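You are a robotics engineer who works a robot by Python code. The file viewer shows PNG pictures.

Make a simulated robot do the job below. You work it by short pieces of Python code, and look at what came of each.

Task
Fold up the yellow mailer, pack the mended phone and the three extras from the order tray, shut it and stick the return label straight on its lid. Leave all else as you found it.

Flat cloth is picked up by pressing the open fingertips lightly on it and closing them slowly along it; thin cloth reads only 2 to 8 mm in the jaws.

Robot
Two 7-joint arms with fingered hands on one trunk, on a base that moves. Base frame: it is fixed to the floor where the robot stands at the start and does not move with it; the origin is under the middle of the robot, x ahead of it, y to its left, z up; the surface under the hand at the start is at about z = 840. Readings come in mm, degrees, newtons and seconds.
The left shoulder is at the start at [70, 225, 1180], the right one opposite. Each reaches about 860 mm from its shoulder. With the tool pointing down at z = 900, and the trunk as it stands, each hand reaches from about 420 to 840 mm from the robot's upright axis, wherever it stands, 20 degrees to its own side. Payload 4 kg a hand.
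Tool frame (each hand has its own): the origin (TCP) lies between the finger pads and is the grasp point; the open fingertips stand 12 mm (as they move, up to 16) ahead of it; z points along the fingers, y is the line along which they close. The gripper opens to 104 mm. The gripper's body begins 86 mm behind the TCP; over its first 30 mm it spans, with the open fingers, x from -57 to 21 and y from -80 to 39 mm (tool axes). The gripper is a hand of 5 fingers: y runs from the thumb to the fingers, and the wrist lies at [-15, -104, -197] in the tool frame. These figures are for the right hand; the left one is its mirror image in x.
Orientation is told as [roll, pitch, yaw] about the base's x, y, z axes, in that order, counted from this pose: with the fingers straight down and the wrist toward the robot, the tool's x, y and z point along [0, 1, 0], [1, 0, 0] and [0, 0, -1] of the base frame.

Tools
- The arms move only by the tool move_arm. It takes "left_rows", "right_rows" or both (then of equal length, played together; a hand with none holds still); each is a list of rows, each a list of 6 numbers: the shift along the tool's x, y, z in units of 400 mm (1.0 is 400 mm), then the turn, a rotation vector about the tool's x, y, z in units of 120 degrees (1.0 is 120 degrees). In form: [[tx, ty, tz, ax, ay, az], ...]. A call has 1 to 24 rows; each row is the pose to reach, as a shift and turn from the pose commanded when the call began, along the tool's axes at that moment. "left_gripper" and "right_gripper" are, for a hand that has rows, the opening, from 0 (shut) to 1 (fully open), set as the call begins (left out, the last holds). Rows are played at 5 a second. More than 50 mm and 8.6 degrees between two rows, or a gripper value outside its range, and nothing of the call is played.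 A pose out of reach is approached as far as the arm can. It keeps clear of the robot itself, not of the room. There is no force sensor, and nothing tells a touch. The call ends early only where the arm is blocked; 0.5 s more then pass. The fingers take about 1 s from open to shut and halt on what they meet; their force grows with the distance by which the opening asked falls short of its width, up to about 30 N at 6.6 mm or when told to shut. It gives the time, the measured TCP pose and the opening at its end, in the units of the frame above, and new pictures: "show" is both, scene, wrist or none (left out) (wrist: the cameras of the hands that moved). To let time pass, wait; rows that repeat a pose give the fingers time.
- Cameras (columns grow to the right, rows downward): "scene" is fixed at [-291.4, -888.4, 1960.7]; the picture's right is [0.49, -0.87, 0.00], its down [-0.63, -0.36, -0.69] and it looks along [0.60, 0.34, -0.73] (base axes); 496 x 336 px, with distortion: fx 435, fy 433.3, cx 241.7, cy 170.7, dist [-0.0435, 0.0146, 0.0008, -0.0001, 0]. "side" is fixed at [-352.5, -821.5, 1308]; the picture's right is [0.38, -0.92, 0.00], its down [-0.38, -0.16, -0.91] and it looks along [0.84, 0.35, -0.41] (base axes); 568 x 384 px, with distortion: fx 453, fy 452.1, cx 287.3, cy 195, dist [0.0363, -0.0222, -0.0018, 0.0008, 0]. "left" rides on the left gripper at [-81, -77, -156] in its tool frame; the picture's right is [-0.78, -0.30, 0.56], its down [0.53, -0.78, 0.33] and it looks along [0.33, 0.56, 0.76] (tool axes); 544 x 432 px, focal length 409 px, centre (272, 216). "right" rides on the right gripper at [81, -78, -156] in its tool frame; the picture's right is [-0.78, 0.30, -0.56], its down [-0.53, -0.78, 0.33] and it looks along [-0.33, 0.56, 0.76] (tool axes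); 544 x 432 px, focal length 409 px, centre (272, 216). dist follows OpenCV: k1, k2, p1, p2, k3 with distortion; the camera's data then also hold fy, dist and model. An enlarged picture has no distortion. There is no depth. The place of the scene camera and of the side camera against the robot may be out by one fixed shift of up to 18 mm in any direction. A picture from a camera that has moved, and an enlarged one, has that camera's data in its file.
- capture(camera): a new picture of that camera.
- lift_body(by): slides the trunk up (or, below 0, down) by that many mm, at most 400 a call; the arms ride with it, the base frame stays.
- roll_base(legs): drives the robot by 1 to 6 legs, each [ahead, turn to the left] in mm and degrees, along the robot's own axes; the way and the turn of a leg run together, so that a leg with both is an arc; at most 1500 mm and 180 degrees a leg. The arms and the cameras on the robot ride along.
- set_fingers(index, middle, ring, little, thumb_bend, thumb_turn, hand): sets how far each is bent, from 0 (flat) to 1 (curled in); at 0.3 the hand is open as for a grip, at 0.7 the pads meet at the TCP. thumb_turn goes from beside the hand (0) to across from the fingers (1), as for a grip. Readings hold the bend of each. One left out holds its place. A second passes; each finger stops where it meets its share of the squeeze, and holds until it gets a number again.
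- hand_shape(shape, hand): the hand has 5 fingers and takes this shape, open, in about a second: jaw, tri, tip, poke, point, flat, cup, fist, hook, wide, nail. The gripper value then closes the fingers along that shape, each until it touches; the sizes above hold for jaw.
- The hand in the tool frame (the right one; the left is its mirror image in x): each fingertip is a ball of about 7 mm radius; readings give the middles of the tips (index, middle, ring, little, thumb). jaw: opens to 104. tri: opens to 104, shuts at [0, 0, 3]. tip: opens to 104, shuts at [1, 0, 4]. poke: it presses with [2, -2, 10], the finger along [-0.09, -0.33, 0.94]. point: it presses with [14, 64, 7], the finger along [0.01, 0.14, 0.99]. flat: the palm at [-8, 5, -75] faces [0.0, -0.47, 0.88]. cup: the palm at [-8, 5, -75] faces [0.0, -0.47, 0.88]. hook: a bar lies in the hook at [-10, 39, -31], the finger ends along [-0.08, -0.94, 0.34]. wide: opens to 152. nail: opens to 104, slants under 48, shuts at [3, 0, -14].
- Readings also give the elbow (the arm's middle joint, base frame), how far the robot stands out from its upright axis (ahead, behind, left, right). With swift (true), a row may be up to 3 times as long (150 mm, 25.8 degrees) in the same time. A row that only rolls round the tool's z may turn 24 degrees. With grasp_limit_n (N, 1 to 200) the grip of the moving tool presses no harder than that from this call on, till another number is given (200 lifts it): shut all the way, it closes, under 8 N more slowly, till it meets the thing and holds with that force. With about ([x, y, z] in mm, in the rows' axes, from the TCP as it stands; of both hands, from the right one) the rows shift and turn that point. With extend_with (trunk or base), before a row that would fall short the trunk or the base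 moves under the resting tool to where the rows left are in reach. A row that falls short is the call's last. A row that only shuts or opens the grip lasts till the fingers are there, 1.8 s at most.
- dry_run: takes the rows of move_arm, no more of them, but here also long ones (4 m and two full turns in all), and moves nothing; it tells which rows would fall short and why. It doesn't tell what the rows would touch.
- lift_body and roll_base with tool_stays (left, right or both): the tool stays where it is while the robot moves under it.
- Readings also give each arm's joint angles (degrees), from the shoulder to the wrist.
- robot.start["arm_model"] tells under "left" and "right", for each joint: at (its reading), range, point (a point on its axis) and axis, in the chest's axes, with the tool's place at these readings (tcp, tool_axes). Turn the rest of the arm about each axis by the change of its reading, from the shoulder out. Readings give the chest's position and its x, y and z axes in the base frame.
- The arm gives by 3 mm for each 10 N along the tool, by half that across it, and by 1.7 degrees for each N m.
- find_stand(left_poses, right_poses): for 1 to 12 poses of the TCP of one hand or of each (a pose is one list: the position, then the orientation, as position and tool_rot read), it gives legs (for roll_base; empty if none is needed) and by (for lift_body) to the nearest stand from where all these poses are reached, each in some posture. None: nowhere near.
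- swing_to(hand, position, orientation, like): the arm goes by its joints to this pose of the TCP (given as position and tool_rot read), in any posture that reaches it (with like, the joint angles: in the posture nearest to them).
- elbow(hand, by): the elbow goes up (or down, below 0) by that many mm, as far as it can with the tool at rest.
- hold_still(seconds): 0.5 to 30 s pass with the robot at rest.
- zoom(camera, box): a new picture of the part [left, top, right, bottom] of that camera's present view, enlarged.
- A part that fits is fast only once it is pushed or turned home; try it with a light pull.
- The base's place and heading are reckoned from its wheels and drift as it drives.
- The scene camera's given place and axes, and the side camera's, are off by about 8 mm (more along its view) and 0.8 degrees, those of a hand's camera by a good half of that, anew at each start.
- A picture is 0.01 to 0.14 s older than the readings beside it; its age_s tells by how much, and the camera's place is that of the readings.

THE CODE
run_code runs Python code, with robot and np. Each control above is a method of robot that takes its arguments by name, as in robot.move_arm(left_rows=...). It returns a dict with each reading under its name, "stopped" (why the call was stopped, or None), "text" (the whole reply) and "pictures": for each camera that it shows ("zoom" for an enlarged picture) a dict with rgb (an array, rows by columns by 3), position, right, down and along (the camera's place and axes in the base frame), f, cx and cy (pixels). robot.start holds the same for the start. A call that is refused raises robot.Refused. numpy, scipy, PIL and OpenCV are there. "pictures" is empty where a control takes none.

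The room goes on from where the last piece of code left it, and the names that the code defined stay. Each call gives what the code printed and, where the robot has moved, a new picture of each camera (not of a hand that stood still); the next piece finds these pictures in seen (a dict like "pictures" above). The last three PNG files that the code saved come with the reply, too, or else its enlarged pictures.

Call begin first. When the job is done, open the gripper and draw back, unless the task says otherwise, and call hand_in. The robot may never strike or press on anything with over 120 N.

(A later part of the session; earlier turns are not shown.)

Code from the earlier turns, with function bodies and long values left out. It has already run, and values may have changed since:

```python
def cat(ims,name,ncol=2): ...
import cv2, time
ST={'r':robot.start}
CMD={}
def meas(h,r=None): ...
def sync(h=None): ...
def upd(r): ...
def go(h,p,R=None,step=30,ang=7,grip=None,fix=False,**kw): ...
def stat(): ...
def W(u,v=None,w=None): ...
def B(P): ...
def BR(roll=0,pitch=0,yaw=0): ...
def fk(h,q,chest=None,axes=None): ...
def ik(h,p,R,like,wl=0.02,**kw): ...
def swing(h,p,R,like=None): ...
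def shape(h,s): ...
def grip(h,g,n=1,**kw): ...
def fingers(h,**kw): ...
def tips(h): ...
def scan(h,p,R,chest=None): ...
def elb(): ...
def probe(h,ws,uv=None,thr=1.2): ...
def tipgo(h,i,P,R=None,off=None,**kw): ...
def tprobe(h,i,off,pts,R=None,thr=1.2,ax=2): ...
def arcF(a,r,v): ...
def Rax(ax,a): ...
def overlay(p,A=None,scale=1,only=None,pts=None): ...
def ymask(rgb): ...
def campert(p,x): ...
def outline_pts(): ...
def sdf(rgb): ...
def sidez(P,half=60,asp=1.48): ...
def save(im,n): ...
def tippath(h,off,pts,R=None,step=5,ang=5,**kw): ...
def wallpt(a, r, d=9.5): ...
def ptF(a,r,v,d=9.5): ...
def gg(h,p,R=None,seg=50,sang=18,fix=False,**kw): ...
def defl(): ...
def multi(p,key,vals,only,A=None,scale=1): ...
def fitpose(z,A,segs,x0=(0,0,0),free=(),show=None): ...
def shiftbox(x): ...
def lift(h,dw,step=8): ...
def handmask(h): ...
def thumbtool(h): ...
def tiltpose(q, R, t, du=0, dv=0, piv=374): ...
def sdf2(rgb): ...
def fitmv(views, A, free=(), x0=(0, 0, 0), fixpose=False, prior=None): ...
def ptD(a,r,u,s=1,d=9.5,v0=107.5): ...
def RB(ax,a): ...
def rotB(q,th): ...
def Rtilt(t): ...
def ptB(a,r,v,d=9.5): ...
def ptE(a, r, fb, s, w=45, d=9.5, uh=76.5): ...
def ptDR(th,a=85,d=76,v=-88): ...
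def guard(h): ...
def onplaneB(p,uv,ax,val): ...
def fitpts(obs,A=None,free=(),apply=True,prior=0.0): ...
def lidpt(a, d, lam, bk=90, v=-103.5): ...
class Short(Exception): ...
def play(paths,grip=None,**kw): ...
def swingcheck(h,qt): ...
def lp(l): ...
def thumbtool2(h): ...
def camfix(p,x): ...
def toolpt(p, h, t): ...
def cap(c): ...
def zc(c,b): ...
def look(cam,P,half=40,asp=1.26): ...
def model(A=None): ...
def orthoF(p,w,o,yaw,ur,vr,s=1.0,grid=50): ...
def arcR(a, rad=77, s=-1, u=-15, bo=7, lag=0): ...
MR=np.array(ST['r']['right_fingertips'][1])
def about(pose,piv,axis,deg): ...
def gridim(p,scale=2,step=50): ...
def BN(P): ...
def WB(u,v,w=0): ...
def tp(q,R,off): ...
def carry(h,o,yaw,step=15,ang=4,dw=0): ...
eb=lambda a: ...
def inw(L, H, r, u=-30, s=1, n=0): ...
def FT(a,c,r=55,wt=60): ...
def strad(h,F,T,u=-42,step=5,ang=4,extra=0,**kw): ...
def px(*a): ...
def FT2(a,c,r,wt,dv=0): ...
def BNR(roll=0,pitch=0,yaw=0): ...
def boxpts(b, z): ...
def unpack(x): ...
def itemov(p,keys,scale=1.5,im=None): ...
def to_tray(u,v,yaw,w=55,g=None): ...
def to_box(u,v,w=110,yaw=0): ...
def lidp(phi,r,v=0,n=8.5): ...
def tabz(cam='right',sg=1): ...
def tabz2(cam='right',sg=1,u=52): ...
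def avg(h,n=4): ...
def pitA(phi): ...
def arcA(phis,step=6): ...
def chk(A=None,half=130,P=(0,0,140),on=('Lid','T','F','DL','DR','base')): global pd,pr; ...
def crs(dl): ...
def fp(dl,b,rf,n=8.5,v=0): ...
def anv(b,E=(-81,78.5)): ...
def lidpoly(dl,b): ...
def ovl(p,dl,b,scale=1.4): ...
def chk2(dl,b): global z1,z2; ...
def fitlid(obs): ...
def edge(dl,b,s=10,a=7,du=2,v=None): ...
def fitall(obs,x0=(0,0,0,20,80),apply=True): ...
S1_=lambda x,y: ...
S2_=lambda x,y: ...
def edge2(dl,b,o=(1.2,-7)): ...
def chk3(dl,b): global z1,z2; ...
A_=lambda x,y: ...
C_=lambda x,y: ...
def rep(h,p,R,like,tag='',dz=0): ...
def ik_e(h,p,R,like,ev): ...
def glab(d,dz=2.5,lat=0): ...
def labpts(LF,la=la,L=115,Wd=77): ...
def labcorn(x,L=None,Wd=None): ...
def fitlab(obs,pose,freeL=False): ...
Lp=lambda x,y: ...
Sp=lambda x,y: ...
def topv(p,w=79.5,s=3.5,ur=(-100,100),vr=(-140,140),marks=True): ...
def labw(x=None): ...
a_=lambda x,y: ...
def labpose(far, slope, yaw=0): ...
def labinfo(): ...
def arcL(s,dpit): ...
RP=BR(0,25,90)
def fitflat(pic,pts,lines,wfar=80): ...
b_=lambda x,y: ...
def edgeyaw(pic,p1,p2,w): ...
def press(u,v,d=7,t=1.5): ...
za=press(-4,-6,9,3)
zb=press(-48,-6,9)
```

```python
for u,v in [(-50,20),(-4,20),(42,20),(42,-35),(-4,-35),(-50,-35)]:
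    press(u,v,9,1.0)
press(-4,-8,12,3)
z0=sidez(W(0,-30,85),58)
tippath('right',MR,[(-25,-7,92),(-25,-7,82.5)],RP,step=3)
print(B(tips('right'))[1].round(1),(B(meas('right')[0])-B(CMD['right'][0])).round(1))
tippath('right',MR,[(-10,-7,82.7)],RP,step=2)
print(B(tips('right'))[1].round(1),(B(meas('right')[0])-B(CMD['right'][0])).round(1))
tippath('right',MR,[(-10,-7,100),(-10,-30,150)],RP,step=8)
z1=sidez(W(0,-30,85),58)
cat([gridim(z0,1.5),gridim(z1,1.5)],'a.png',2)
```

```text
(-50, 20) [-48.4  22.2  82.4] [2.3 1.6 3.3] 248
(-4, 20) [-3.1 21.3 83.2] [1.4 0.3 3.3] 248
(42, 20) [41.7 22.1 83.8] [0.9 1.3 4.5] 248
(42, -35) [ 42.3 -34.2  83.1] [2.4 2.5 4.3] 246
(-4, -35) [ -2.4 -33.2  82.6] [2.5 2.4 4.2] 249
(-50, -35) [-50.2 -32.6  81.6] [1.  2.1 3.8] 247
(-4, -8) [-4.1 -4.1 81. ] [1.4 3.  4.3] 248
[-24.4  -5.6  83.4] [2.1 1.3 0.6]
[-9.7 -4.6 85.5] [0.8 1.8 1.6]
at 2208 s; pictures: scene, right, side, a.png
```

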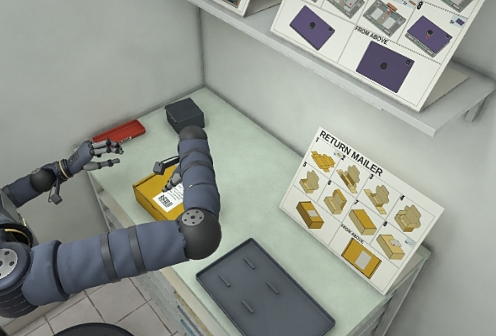

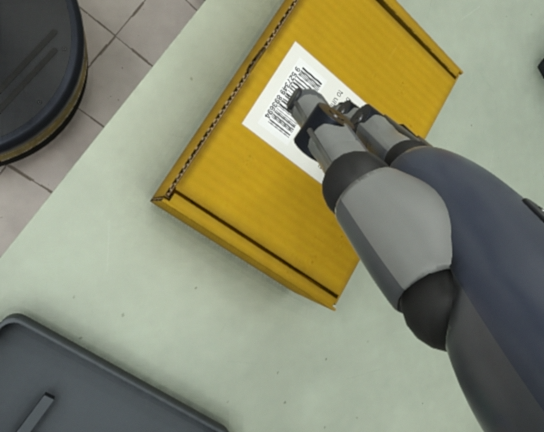

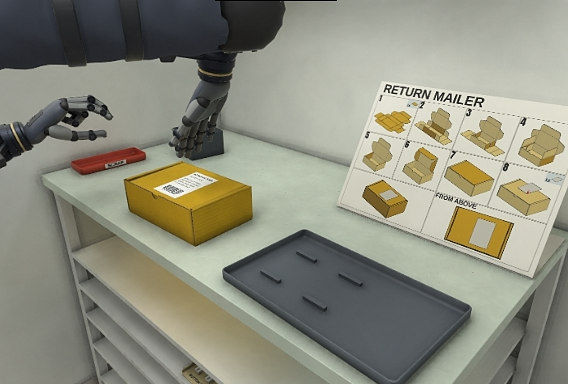

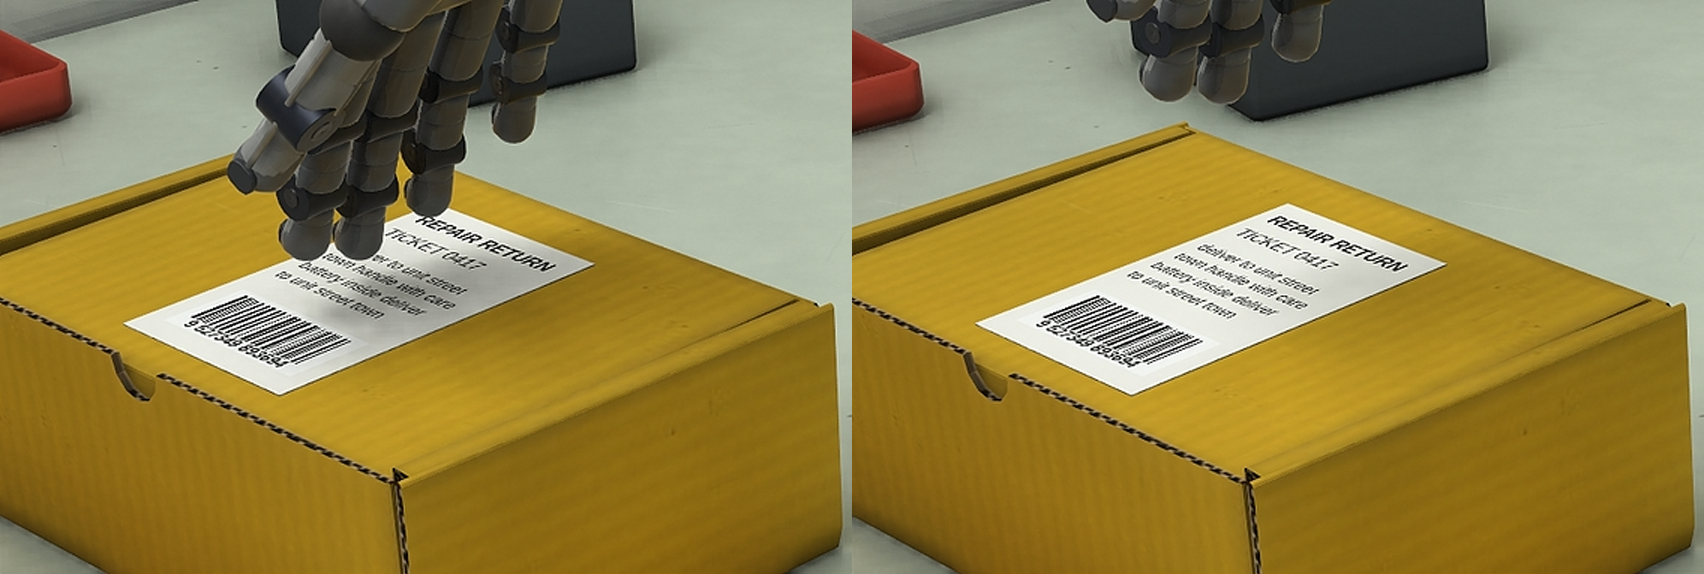

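```python
gg('right',W(-30,-150,200),BR(0,5,65))
shape('right','jaw'); grip('right',1.0)
gg('right',W(-62,-115,205),BR(0,0,45))
pr=cap('right')
im=topv(pr,w=78.5,s=4,marks=False)
g=im.astype(float); white=(g[...,2]>150)&(g[...,0]>170)&(np.abs(g[...,0]-g[...,1])<12)&(np.abs(g[...,0]-g[...,2])<25)
white[:100]=0; white[690:]=0; white[:,:250]=0; white[:,900:]=0
m=cv2.morphologyEx(white.astype(np.uint8),cv2.MORPH_CLOSE,np.ones((25,25),np.uint8))
cs,_=cv2.findContours(m,cv2.RETR_EXTERNAL,cv2.CHAIN_APPROX_NONE); c=max(cs,key=cv2.contourArea); rc=cv2.minAreaRect(c); print('label',rc, 'centre u,v',100-rc[0][1]/4,140-rc[0][0]/4)
yel=((g[...,0]-g[...,2])>70).astype(np.uint8)
xs=np.arange(160,960,10); ys=[np.argmax(yel[:,x]) for x in xs]; 
ok=[(x,y) for x,y in zip(xs,ys) if 80<y<130]; k=np.polyfit(*np.array(ok).T,1); print('back edge slope deg',np.degrees(np.arctan(k[0])),len(ok))
xs=np.arange(450,720,5); ys=[np.argmax(m[:,x]) for x in xs]; k=np.polyfit(xs,ys,1); print('label far edge slope deg',np.degrees(np.arctan(k[0])))
zl_=look('right',W(-70,112,78),22); zr_=look('right',W(-70,-112,78),22)
cat([im,np.vstack([cv2.resize(zl_['rgb'],(504,400)),cv2.resize(zr_['rgb'],(504,400))])],'a.png',2)
print(elb())
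```

```text
label ((582.242431640625, 419.01983642578125), (460.5283508300781, 299.60064697265625), 89.49520111083984) centre u,v -4.7549591064453125 -5.56060791015625
back edge slope deg 0.21892092386834242 80
label far edge slope deg 0.12579499131509214
250
at 2213 s; pictures: scene, right, side
```

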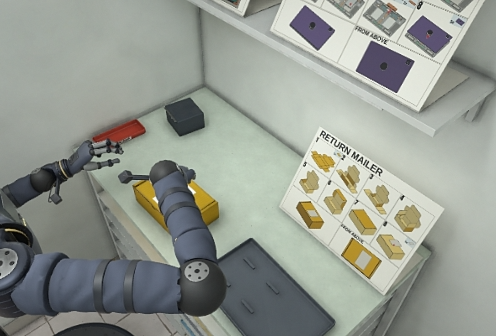

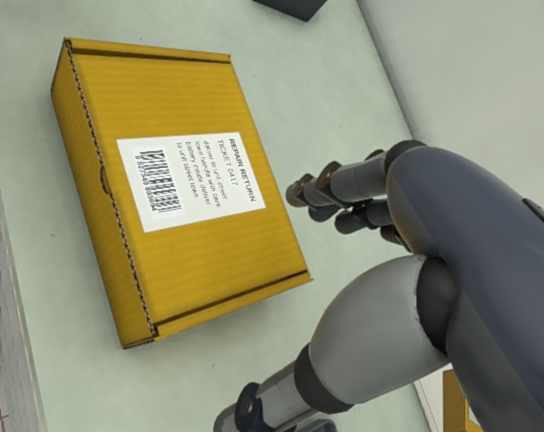

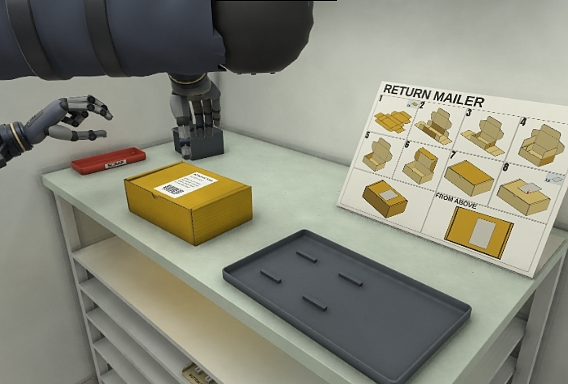

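```python
cat([zl_['rgb'],zr_['rgb']],'b.png',2)
gg('right',W(-130,-200,250),BR(0,-10,20))
gg('right',WB(-80,-400,230),BNR(0,-25,5))
upd(robot.elbow(hand='right',by=-100))
shape('left','jaw'); grip('left',1.0,grasp_limit_n=200)
upd(robot.hold_still(seconds=30))
stat(); print(elb(),BN(tips('left')).round(),BN(tips('right')).round())
s0=robot.start['pictures']
cat([gridim(s0['scene'],1.6),gridim(cap('scene'),1.6),gridim(s0['side'],1.4),gridim(cap('side'),1.4)],'a.png',2)
```

```text
right off by [-8.7 34.6  7.1] 9.7 [90.5, 69.2, -93.4, 143.9, 45.4, -61.2, 64.1]
[]
Traceback (most recent call last):
  File "code284", line 3, in <module>
    gg('right',WB(-80,-400,230),BNR(0,-25,5))
    ~~^^^^^^^^^^^^^^^^^^^^^^^^^^^^^^^^^^^^^^^
  File "code28", line 16, in gg
    if not go(h,t[0],t[1],**kw): return False
           ~~^^^^^^^^^^^^^^^^^^
  File "code5", line 55, in go
    ok=play({h:path(h,[(p,R)],step,ang)},grip={h:grip} if grip is not None else None,**kw)
  File "code76", line 22, in play
    raise Short()
Short
at 2216 s; pictures: scene, right, side, b.png
```

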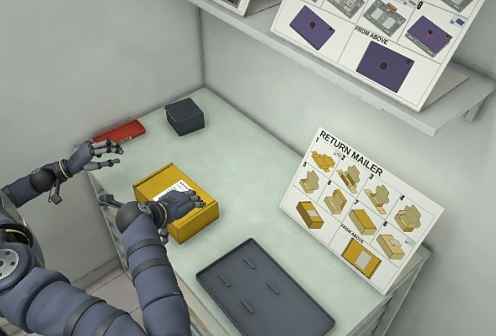

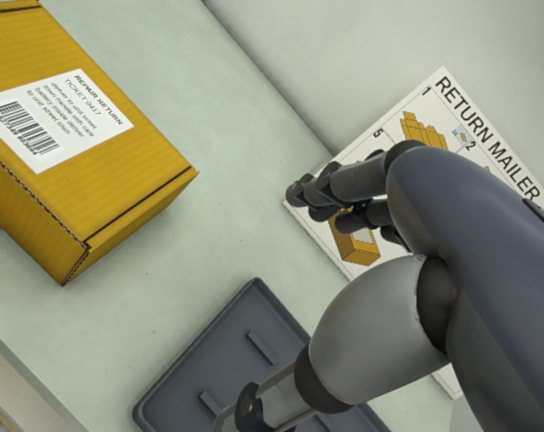

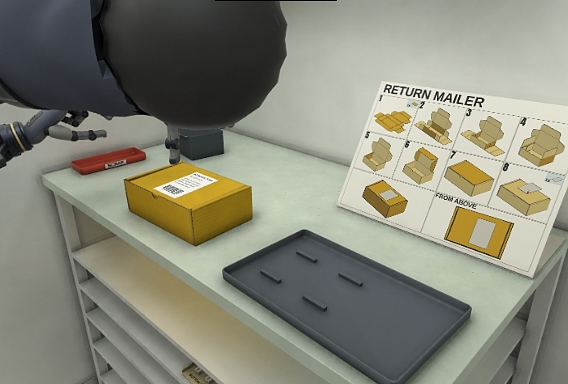

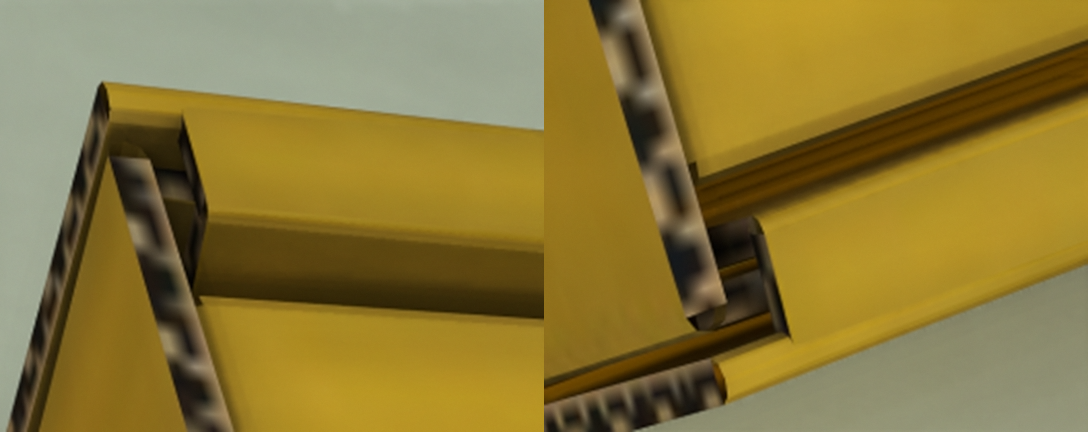

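```python
sync('right')
upd(robot.elbow(hand='right',by=-120))
p,R=CMD['right']; print(BN(p).round(),BN(ST['r']['right_elbow']).round())
go('right',WB(-20,-420,240),BNR(0,-20,8),step=15,ang=4)
upd(robot.elbow(hand='right',by=-100))
shape('left','jaw'); grip('left',1.0,grasp_limit_n=200); print('left elbow to wall',elb())
upd(robot.hold_still(seconds=30))
stat(); print(elb(),BN(tips('left')).round(),BN(tips('right')).round())
s0=robot.start['pictures']
cat([gridim(s0['scene'],1.6),gridim(cap('scene'),1.6),gridim(s0['side'],1.4),gridim(cap('side'),1.4)],'a.png',2)
```

```text
[-111. -323.  247.] [-347. -659.  314.]
left elbow to wall 247
left [364.8, -102.9, 1029.7] [-0.2, -65.9, -37.9] w 95.2 j [-31.8, 10.6, 3.6, 130.9, -58.8, 12.0, 72.1] elb [-81.3, 182.6, 988.9] err [0.8 0.3 1.2]
right [276.7, -554.8, 1077.5] [0.1, -19.9, -12.9] w 98.4 j [19.3, 50.7, -12.4, 129.8, 35.5, -71.6, 31.2] elb [-144.9, -619.6, 1075.8] err [ 0.9  0.1 -2.5]
base [-112.1, -111.9, -22.2] chest [-110.3, -116.4, 1272.0] t 2253.1
247 [[ -76.   20.  241.]
 [ -69.   36.  242.]
 [ -67.   54.  244.]
 [ -81.   73.  249.]
 [-122.   40.  134.]] [[  34. -405.  254.]
 [  39. -423.  254.]
 [  40. -439.  257.]
 [  34. -456.  275.]
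 [ -74. -428.  215.]]
at 2253 s; pictures: scene, right, left, side, a.png
```

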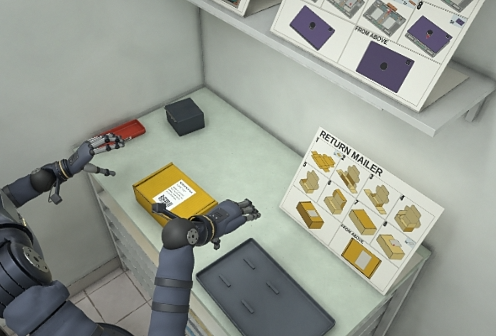

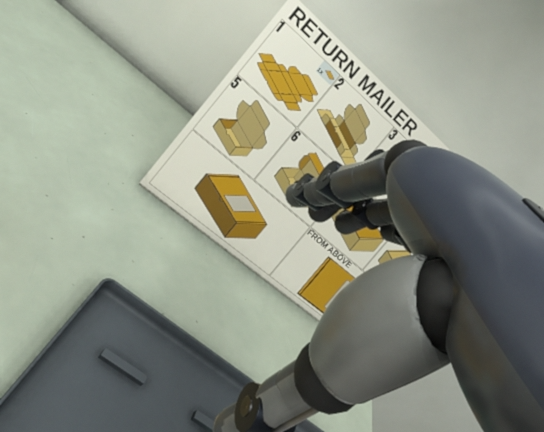

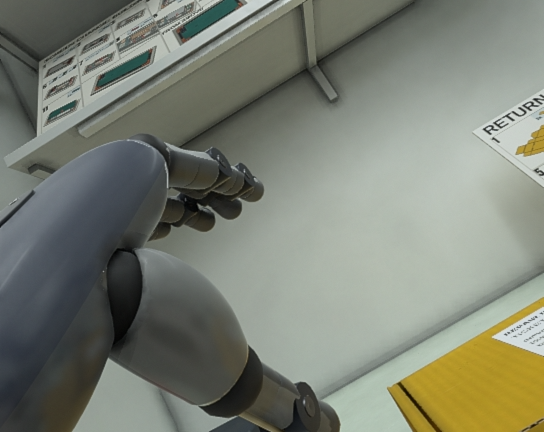

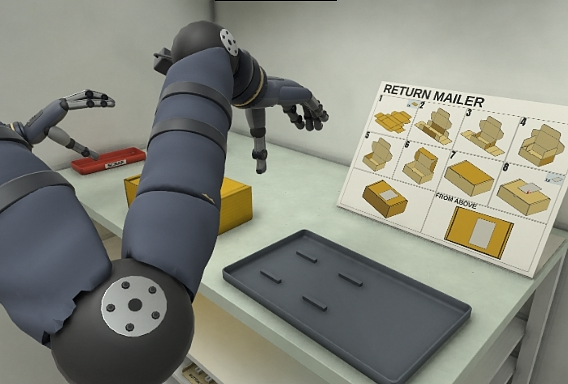

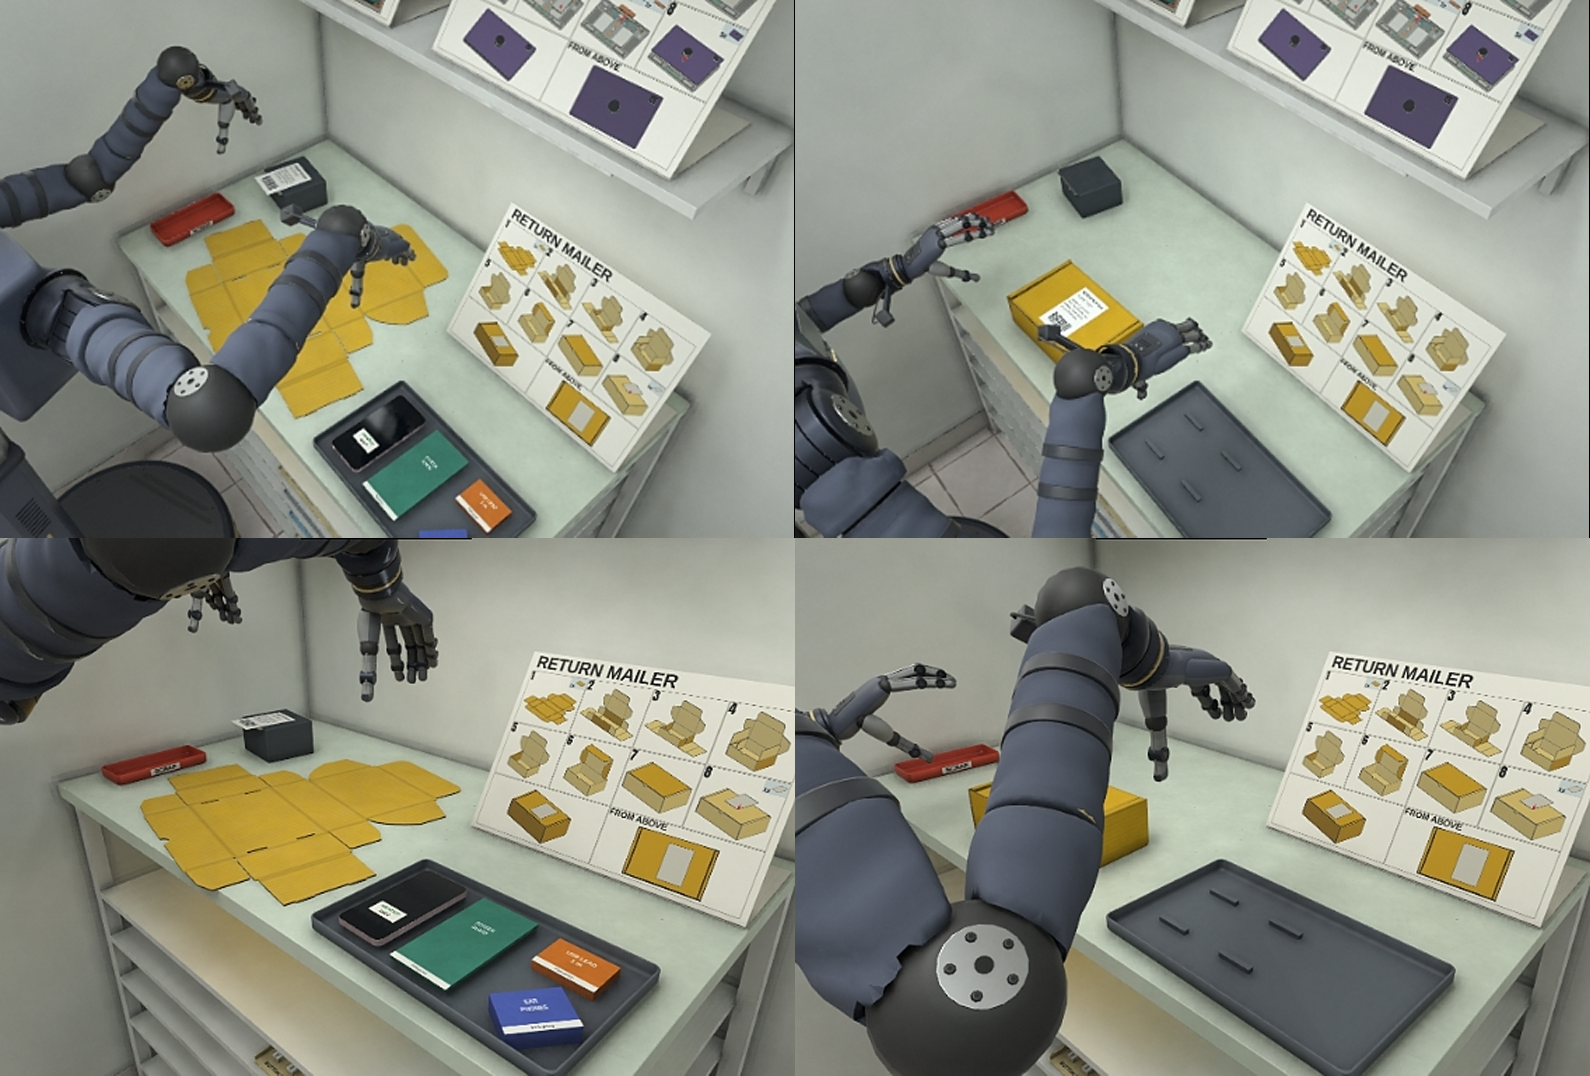

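```python
r=upd(robot.lift_body(by=120)); sync(); print(r['stopped'],elb())
upd(robot.elbow(hand='right',by=110))
upd(robot.hold_still(seconds=10))
print(BN(tips('left'))[4].round(),BN(tips('right'))[4].round(),elb())
cat([gridim(sidez(W(0,0,50),85),1.4),gridim(look('scene',W(0,0,50),55),1.6)],'a.png',2)
```

```text
None 244
[-123.   40.  254.] [ -73. -429.  336.] 248
at 2269 s; pictures: scene, right, left, side, a.png
```

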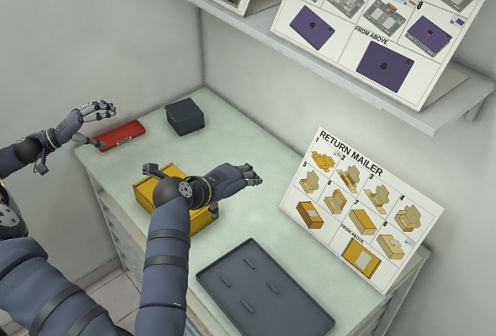

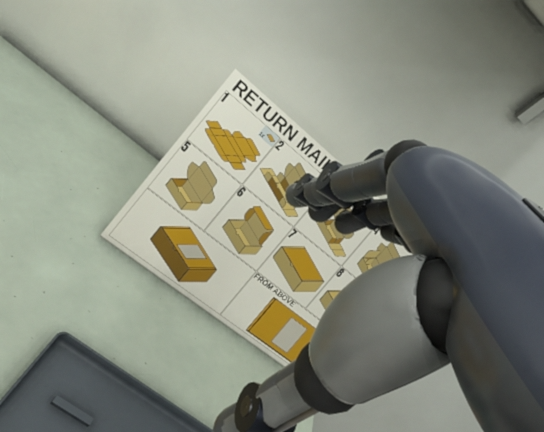

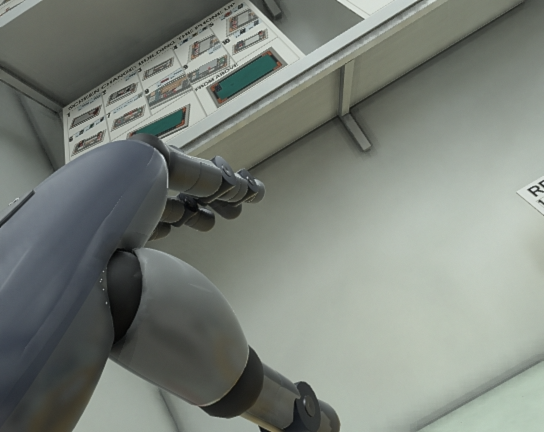

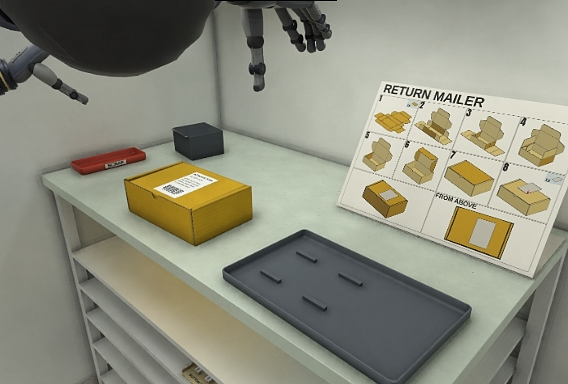

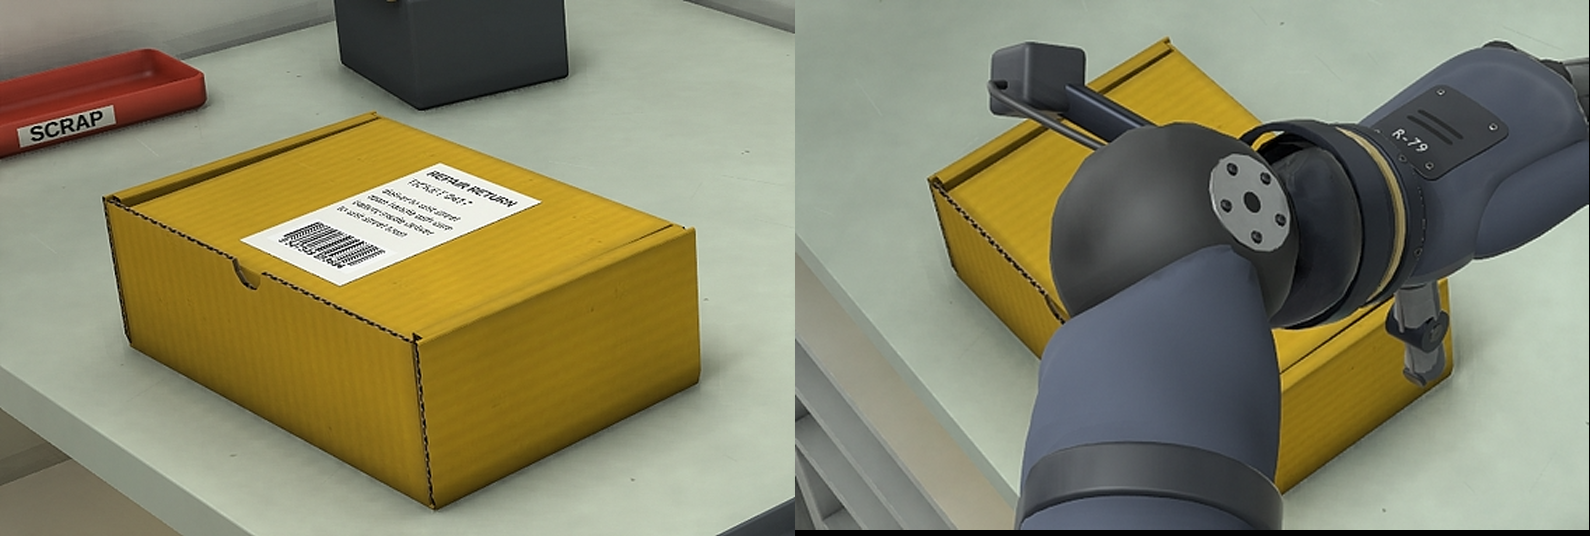

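Request:
hand_in()

```text
Handed in.
```

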